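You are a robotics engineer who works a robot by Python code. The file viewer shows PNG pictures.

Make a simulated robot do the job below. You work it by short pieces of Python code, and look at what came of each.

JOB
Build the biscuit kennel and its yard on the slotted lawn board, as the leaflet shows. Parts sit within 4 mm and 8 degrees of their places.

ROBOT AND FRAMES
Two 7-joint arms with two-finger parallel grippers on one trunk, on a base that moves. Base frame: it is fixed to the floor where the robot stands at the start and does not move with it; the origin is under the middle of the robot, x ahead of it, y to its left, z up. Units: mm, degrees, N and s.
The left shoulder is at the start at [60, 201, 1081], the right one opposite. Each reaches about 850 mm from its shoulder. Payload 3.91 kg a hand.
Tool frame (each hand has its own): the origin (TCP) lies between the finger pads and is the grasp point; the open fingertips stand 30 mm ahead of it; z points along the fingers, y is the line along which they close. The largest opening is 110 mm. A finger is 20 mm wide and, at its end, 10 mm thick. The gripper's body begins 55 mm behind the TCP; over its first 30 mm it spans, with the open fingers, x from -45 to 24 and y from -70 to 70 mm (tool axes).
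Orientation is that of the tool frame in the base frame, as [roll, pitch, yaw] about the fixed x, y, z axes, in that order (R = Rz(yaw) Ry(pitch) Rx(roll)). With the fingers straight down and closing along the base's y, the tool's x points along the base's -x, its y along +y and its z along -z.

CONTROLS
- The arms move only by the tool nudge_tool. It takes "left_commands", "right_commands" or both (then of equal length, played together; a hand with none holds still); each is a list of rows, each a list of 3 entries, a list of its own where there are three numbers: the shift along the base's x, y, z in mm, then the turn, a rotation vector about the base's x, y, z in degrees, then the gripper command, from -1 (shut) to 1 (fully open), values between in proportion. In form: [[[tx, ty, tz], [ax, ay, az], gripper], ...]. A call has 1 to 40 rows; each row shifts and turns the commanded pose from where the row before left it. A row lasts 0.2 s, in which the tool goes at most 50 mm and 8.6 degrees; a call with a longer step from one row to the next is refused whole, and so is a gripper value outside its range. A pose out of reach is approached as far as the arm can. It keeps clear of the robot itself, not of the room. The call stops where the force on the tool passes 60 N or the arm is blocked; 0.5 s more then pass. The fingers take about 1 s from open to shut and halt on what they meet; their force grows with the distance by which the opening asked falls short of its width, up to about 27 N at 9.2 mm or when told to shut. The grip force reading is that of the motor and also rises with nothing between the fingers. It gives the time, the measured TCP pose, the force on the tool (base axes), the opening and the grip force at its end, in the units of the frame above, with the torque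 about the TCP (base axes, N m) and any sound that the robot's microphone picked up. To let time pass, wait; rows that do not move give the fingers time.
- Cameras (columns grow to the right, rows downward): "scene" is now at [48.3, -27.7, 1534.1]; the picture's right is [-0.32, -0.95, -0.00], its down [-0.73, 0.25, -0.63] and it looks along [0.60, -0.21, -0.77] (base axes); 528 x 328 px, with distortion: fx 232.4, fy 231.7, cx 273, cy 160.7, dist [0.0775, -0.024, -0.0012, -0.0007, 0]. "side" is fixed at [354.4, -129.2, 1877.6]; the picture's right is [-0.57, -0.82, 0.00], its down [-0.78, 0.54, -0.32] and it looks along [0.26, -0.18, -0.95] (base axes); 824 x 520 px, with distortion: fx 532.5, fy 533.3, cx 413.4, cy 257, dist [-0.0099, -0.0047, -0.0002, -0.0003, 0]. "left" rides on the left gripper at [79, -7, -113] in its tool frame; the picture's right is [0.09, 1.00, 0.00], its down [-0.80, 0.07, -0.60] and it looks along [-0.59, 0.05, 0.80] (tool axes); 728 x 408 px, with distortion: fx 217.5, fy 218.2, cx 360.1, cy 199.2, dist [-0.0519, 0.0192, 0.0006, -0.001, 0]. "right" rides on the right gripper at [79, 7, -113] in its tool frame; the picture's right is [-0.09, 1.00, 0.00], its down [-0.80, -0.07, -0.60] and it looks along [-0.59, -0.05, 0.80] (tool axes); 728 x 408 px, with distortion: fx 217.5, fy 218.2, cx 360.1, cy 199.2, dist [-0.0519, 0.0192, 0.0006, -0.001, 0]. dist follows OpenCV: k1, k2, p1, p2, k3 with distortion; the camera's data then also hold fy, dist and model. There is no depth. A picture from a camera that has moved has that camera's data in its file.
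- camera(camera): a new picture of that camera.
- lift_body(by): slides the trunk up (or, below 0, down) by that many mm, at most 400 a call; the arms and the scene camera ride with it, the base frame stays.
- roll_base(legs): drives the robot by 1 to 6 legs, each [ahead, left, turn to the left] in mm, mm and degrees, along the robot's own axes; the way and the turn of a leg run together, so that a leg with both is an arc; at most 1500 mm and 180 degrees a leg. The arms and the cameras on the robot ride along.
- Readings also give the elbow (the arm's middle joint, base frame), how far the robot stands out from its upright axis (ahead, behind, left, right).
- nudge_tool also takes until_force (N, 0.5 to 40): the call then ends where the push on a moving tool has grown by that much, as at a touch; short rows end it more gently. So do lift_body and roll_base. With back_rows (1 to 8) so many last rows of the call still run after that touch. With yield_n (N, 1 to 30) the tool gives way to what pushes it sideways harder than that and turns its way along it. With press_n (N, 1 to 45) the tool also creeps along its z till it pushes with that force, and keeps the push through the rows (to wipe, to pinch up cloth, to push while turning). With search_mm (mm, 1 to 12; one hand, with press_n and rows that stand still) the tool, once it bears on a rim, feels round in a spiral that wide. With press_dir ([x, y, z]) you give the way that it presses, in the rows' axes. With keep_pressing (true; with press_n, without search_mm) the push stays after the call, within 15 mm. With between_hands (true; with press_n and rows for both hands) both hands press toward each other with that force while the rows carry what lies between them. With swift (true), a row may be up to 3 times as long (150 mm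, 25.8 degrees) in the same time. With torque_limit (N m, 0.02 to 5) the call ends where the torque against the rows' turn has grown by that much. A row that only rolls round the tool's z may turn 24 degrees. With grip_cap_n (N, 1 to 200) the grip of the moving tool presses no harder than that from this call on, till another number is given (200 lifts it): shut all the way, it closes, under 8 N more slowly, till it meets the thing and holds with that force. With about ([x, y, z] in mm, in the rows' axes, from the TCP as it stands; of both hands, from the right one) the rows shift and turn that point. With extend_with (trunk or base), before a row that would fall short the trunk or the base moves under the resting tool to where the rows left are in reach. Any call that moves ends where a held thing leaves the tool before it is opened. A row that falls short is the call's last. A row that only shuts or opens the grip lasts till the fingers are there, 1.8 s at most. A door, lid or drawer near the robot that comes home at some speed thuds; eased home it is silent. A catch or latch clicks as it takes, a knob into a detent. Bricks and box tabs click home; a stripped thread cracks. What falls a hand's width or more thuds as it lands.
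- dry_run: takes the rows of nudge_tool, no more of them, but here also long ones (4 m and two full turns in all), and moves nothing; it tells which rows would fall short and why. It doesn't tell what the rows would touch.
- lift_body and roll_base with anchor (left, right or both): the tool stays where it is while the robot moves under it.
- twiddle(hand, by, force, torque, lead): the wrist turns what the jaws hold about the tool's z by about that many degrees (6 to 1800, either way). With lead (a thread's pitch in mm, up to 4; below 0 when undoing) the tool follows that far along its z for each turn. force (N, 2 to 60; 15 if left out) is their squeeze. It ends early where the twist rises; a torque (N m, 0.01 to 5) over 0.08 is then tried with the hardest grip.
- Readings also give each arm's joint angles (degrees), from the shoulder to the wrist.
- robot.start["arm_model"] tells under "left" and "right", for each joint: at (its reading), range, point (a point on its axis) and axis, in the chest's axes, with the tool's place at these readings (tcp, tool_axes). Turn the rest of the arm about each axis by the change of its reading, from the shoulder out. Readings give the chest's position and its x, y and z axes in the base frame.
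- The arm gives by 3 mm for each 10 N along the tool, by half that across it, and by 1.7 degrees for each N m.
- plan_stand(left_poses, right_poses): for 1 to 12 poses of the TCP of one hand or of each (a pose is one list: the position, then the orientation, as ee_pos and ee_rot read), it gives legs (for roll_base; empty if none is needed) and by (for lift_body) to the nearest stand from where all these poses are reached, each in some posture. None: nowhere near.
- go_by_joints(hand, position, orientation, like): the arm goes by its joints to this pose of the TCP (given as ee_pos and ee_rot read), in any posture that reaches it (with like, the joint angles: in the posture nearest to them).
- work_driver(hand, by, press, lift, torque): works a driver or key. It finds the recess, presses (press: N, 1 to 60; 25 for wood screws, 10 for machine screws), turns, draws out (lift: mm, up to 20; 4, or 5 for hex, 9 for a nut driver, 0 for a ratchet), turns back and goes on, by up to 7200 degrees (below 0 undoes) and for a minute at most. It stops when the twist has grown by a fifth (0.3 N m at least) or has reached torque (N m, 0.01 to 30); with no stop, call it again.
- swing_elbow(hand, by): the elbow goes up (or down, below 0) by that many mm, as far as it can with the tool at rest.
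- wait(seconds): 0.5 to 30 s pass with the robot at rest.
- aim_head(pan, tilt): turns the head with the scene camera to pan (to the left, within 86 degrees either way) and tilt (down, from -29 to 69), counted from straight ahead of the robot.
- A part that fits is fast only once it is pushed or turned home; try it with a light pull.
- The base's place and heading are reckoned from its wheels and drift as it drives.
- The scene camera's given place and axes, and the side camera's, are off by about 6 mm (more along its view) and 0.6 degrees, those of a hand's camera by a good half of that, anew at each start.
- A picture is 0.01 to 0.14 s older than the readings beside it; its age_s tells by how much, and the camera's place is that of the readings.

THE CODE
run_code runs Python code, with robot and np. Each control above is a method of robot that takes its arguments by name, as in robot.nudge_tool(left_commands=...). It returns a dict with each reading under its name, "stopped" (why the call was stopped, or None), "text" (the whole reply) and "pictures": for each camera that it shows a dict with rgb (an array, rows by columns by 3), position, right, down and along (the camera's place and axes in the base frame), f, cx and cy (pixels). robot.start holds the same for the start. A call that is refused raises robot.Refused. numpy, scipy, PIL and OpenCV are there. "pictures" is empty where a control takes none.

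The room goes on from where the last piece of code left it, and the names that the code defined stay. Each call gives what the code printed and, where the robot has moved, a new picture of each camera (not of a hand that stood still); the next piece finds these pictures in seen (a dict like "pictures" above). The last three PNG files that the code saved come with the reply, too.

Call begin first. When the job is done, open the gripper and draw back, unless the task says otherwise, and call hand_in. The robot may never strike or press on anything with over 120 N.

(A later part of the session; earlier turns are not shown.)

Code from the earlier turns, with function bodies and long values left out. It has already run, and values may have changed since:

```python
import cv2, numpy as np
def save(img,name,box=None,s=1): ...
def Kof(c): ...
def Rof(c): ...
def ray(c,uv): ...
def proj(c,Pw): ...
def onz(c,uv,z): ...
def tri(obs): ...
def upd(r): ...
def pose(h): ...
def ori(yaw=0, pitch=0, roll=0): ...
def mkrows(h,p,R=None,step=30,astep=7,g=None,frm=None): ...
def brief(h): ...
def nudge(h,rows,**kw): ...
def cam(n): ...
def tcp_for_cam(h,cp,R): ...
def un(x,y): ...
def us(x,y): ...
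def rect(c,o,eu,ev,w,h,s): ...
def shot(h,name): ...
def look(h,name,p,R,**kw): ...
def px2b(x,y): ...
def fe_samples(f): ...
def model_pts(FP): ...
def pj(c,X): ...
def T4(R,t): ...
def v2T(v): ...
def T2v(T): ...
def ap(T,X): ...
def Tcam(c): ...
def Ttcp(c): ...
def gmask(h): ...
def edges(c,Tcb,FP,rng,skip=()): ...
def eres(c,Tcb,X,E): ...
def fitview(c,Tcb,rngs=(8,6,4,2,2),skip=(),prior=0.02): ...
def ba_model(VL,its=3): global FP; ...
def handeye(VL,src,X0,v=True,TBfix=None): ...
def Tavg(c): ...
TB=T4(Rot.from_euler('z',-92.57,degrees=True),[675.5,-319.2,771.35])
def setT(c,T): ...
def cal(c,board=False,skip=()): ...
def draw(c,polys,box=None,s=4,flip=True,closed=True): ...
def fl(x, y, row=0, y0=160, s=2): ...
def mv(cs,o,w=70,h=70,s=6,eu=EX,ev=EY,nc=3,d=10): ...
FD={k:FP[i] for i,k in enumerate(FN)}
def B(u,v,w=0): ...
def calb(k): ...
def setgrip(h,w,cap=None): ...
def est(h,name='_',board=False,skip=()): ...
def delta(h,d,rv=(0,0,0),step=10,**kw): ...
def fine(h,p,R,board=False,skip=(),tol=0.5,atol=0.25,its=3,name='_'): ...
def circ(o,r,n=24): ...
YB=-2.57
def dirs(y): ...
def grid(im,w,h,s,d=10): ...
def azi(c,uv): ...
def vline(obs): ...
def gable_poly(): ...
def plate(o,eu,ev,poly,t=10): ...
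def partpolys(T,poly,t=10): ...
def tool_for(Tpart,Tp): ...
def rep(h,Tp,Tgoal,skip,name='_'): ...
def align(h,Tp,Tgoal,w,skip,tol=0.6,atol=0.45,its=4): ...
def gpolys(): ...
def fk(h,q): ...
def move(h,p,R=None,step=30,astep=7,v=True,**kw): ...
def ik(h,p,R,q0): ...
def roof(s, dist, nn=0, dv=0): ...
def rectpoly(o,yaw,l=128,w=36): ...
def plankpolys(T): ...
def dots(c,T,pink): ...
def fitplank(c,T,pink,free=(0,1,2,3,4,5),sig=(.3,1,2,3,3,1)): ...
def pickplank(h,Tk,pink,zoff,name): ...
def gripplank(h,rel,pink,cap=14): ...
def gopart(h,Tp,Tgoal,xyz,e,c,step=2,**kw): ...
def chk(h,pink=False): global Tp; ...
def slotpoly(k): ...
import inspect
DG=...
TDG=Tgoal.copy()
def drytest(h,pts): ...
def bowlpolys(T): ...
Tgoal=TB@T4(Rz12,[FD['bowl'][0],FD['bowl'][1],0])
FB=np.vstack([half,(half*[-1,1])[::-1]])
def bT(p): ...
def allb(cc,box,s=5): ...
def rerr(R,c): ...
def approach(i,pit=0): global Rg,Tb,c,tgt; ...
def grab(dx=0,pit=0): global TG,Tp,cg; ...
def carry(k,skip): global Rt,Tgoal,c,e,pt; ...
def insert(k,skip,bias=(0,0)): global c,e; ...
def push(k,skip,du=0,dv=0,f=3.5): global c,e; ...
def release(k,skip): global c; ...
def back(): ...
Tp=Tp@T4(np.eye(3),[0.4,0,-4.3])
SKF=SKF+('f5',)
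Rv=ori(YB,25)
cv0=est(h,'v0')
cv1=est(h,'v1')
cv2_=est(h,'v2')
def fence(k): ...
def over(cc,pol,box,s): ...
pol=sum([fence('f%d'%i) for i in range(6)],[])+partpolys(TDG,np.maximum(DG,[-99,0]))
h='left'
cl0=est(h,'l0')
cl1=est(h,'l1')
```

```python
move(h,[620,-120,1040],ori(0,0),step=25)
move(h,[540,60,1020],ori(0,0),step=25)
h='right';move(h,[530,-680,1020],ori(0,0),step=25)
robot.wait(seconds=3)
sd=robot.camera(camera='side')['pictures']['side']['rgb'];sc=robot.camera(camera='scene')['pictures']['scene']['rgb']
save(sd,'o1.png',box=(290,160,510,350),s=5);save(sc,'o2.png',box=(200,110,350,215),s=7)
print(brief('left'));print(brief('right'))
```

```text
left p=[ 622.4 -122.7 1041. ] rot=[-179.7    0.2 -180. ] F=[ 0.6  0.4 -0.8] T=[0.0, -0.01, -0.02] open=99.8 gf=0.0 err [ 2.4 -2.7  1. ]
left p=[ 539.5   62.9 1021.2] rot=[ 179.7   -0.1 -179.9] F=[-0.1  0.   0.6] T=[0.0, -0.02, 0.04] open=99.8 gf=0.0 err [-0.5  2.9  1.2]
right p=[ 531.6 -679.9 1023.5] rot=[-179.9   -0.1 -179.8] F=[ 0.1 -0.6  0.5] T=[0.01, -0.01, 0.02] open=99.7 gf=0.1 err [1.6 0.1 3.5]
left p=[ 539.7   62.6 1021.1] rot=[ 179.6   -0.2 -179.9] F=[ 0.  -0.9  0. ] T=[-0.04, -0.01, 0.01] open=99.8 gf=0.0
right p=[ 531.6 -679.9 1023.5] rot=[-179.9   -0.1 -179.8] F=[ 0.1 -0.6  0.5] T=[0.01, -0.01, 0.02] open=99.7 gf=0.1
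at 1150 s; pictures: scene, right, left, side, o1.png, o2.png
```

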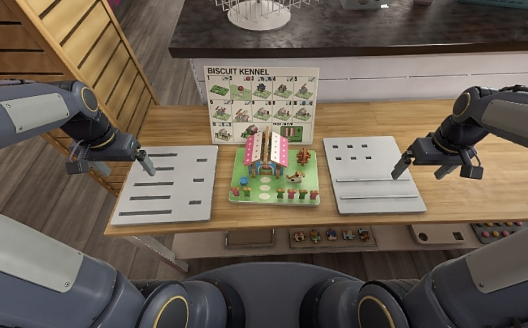

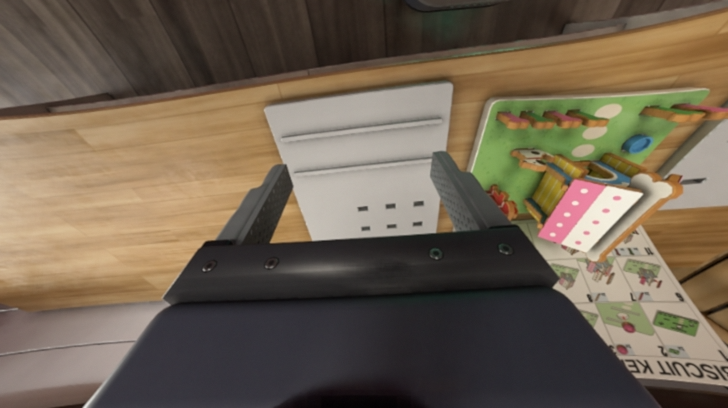

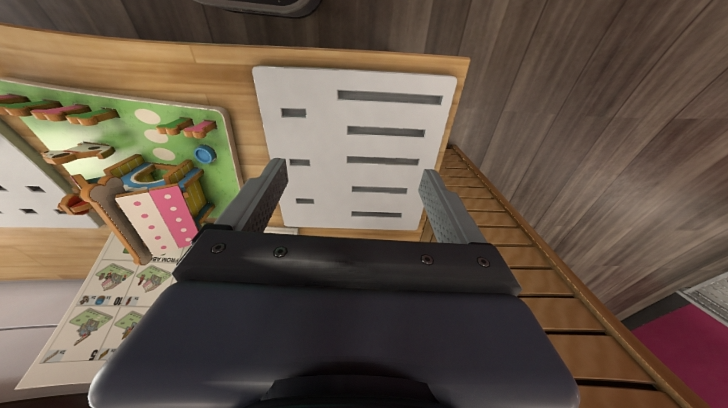

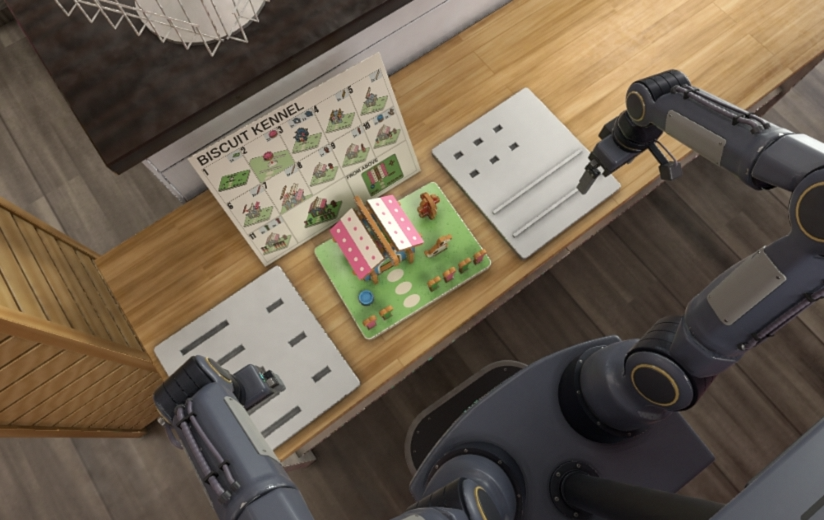

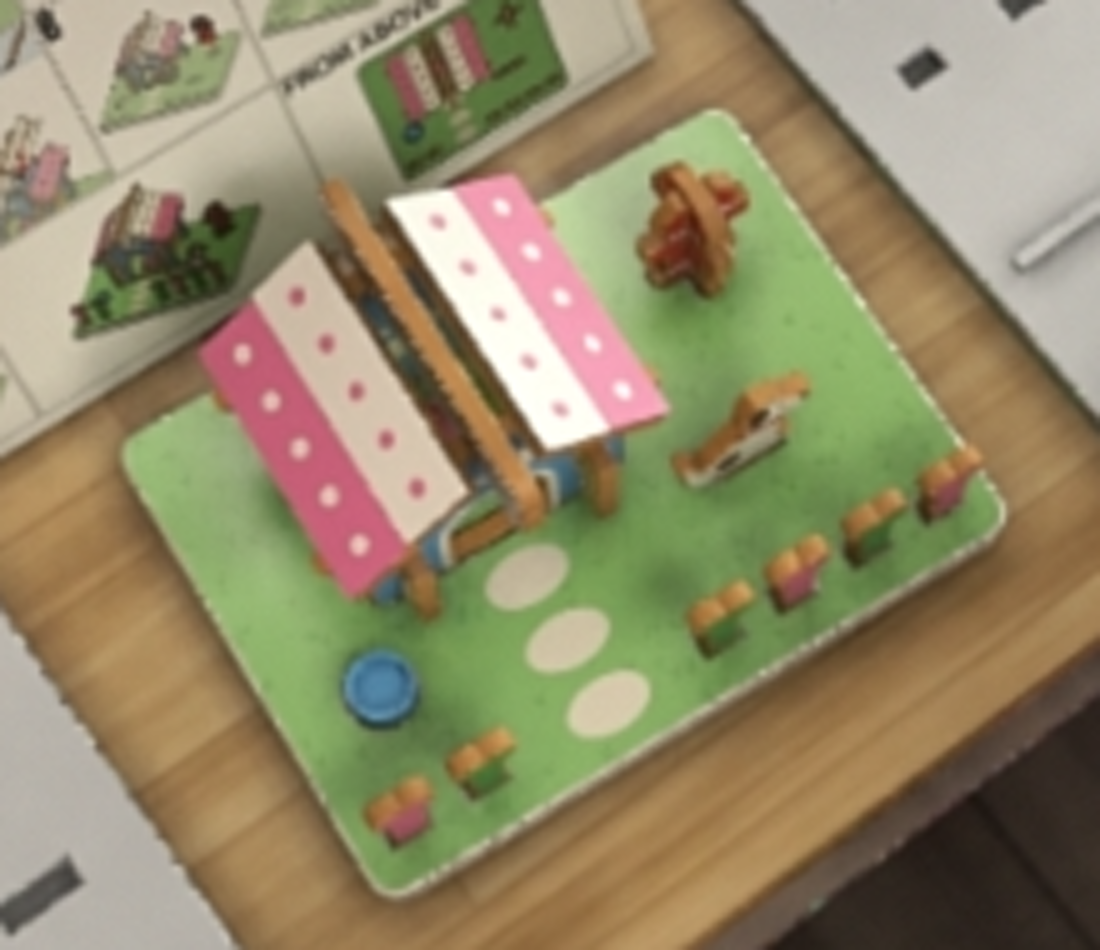

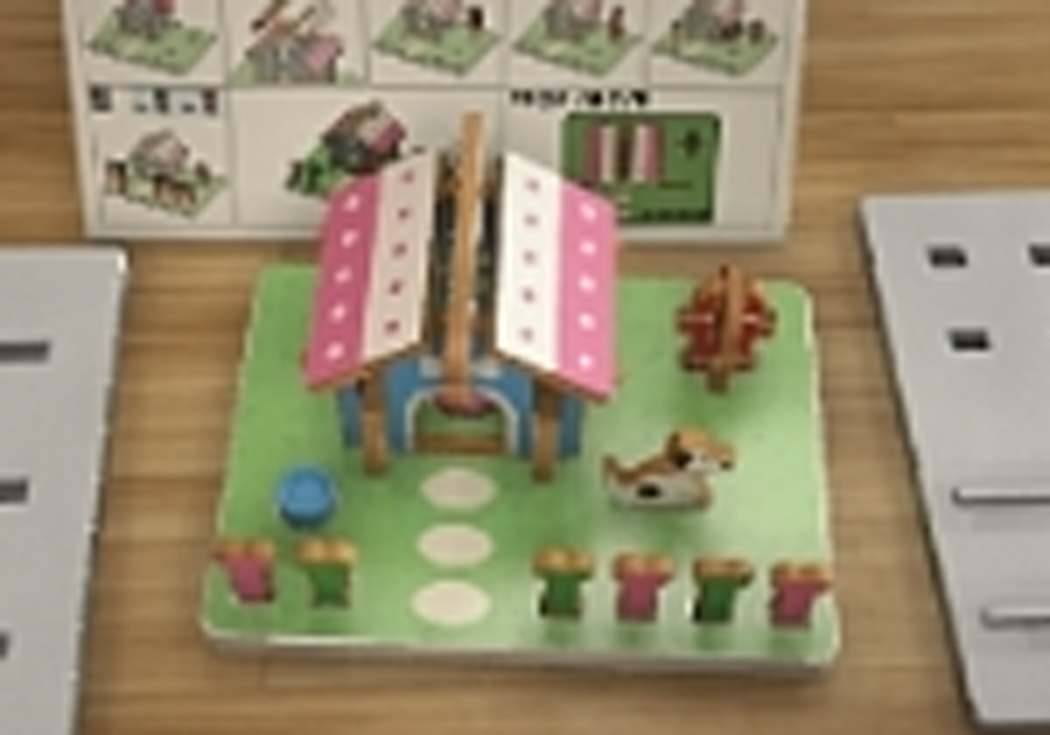

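Request:
hand_in()

```text
Handed in.
```

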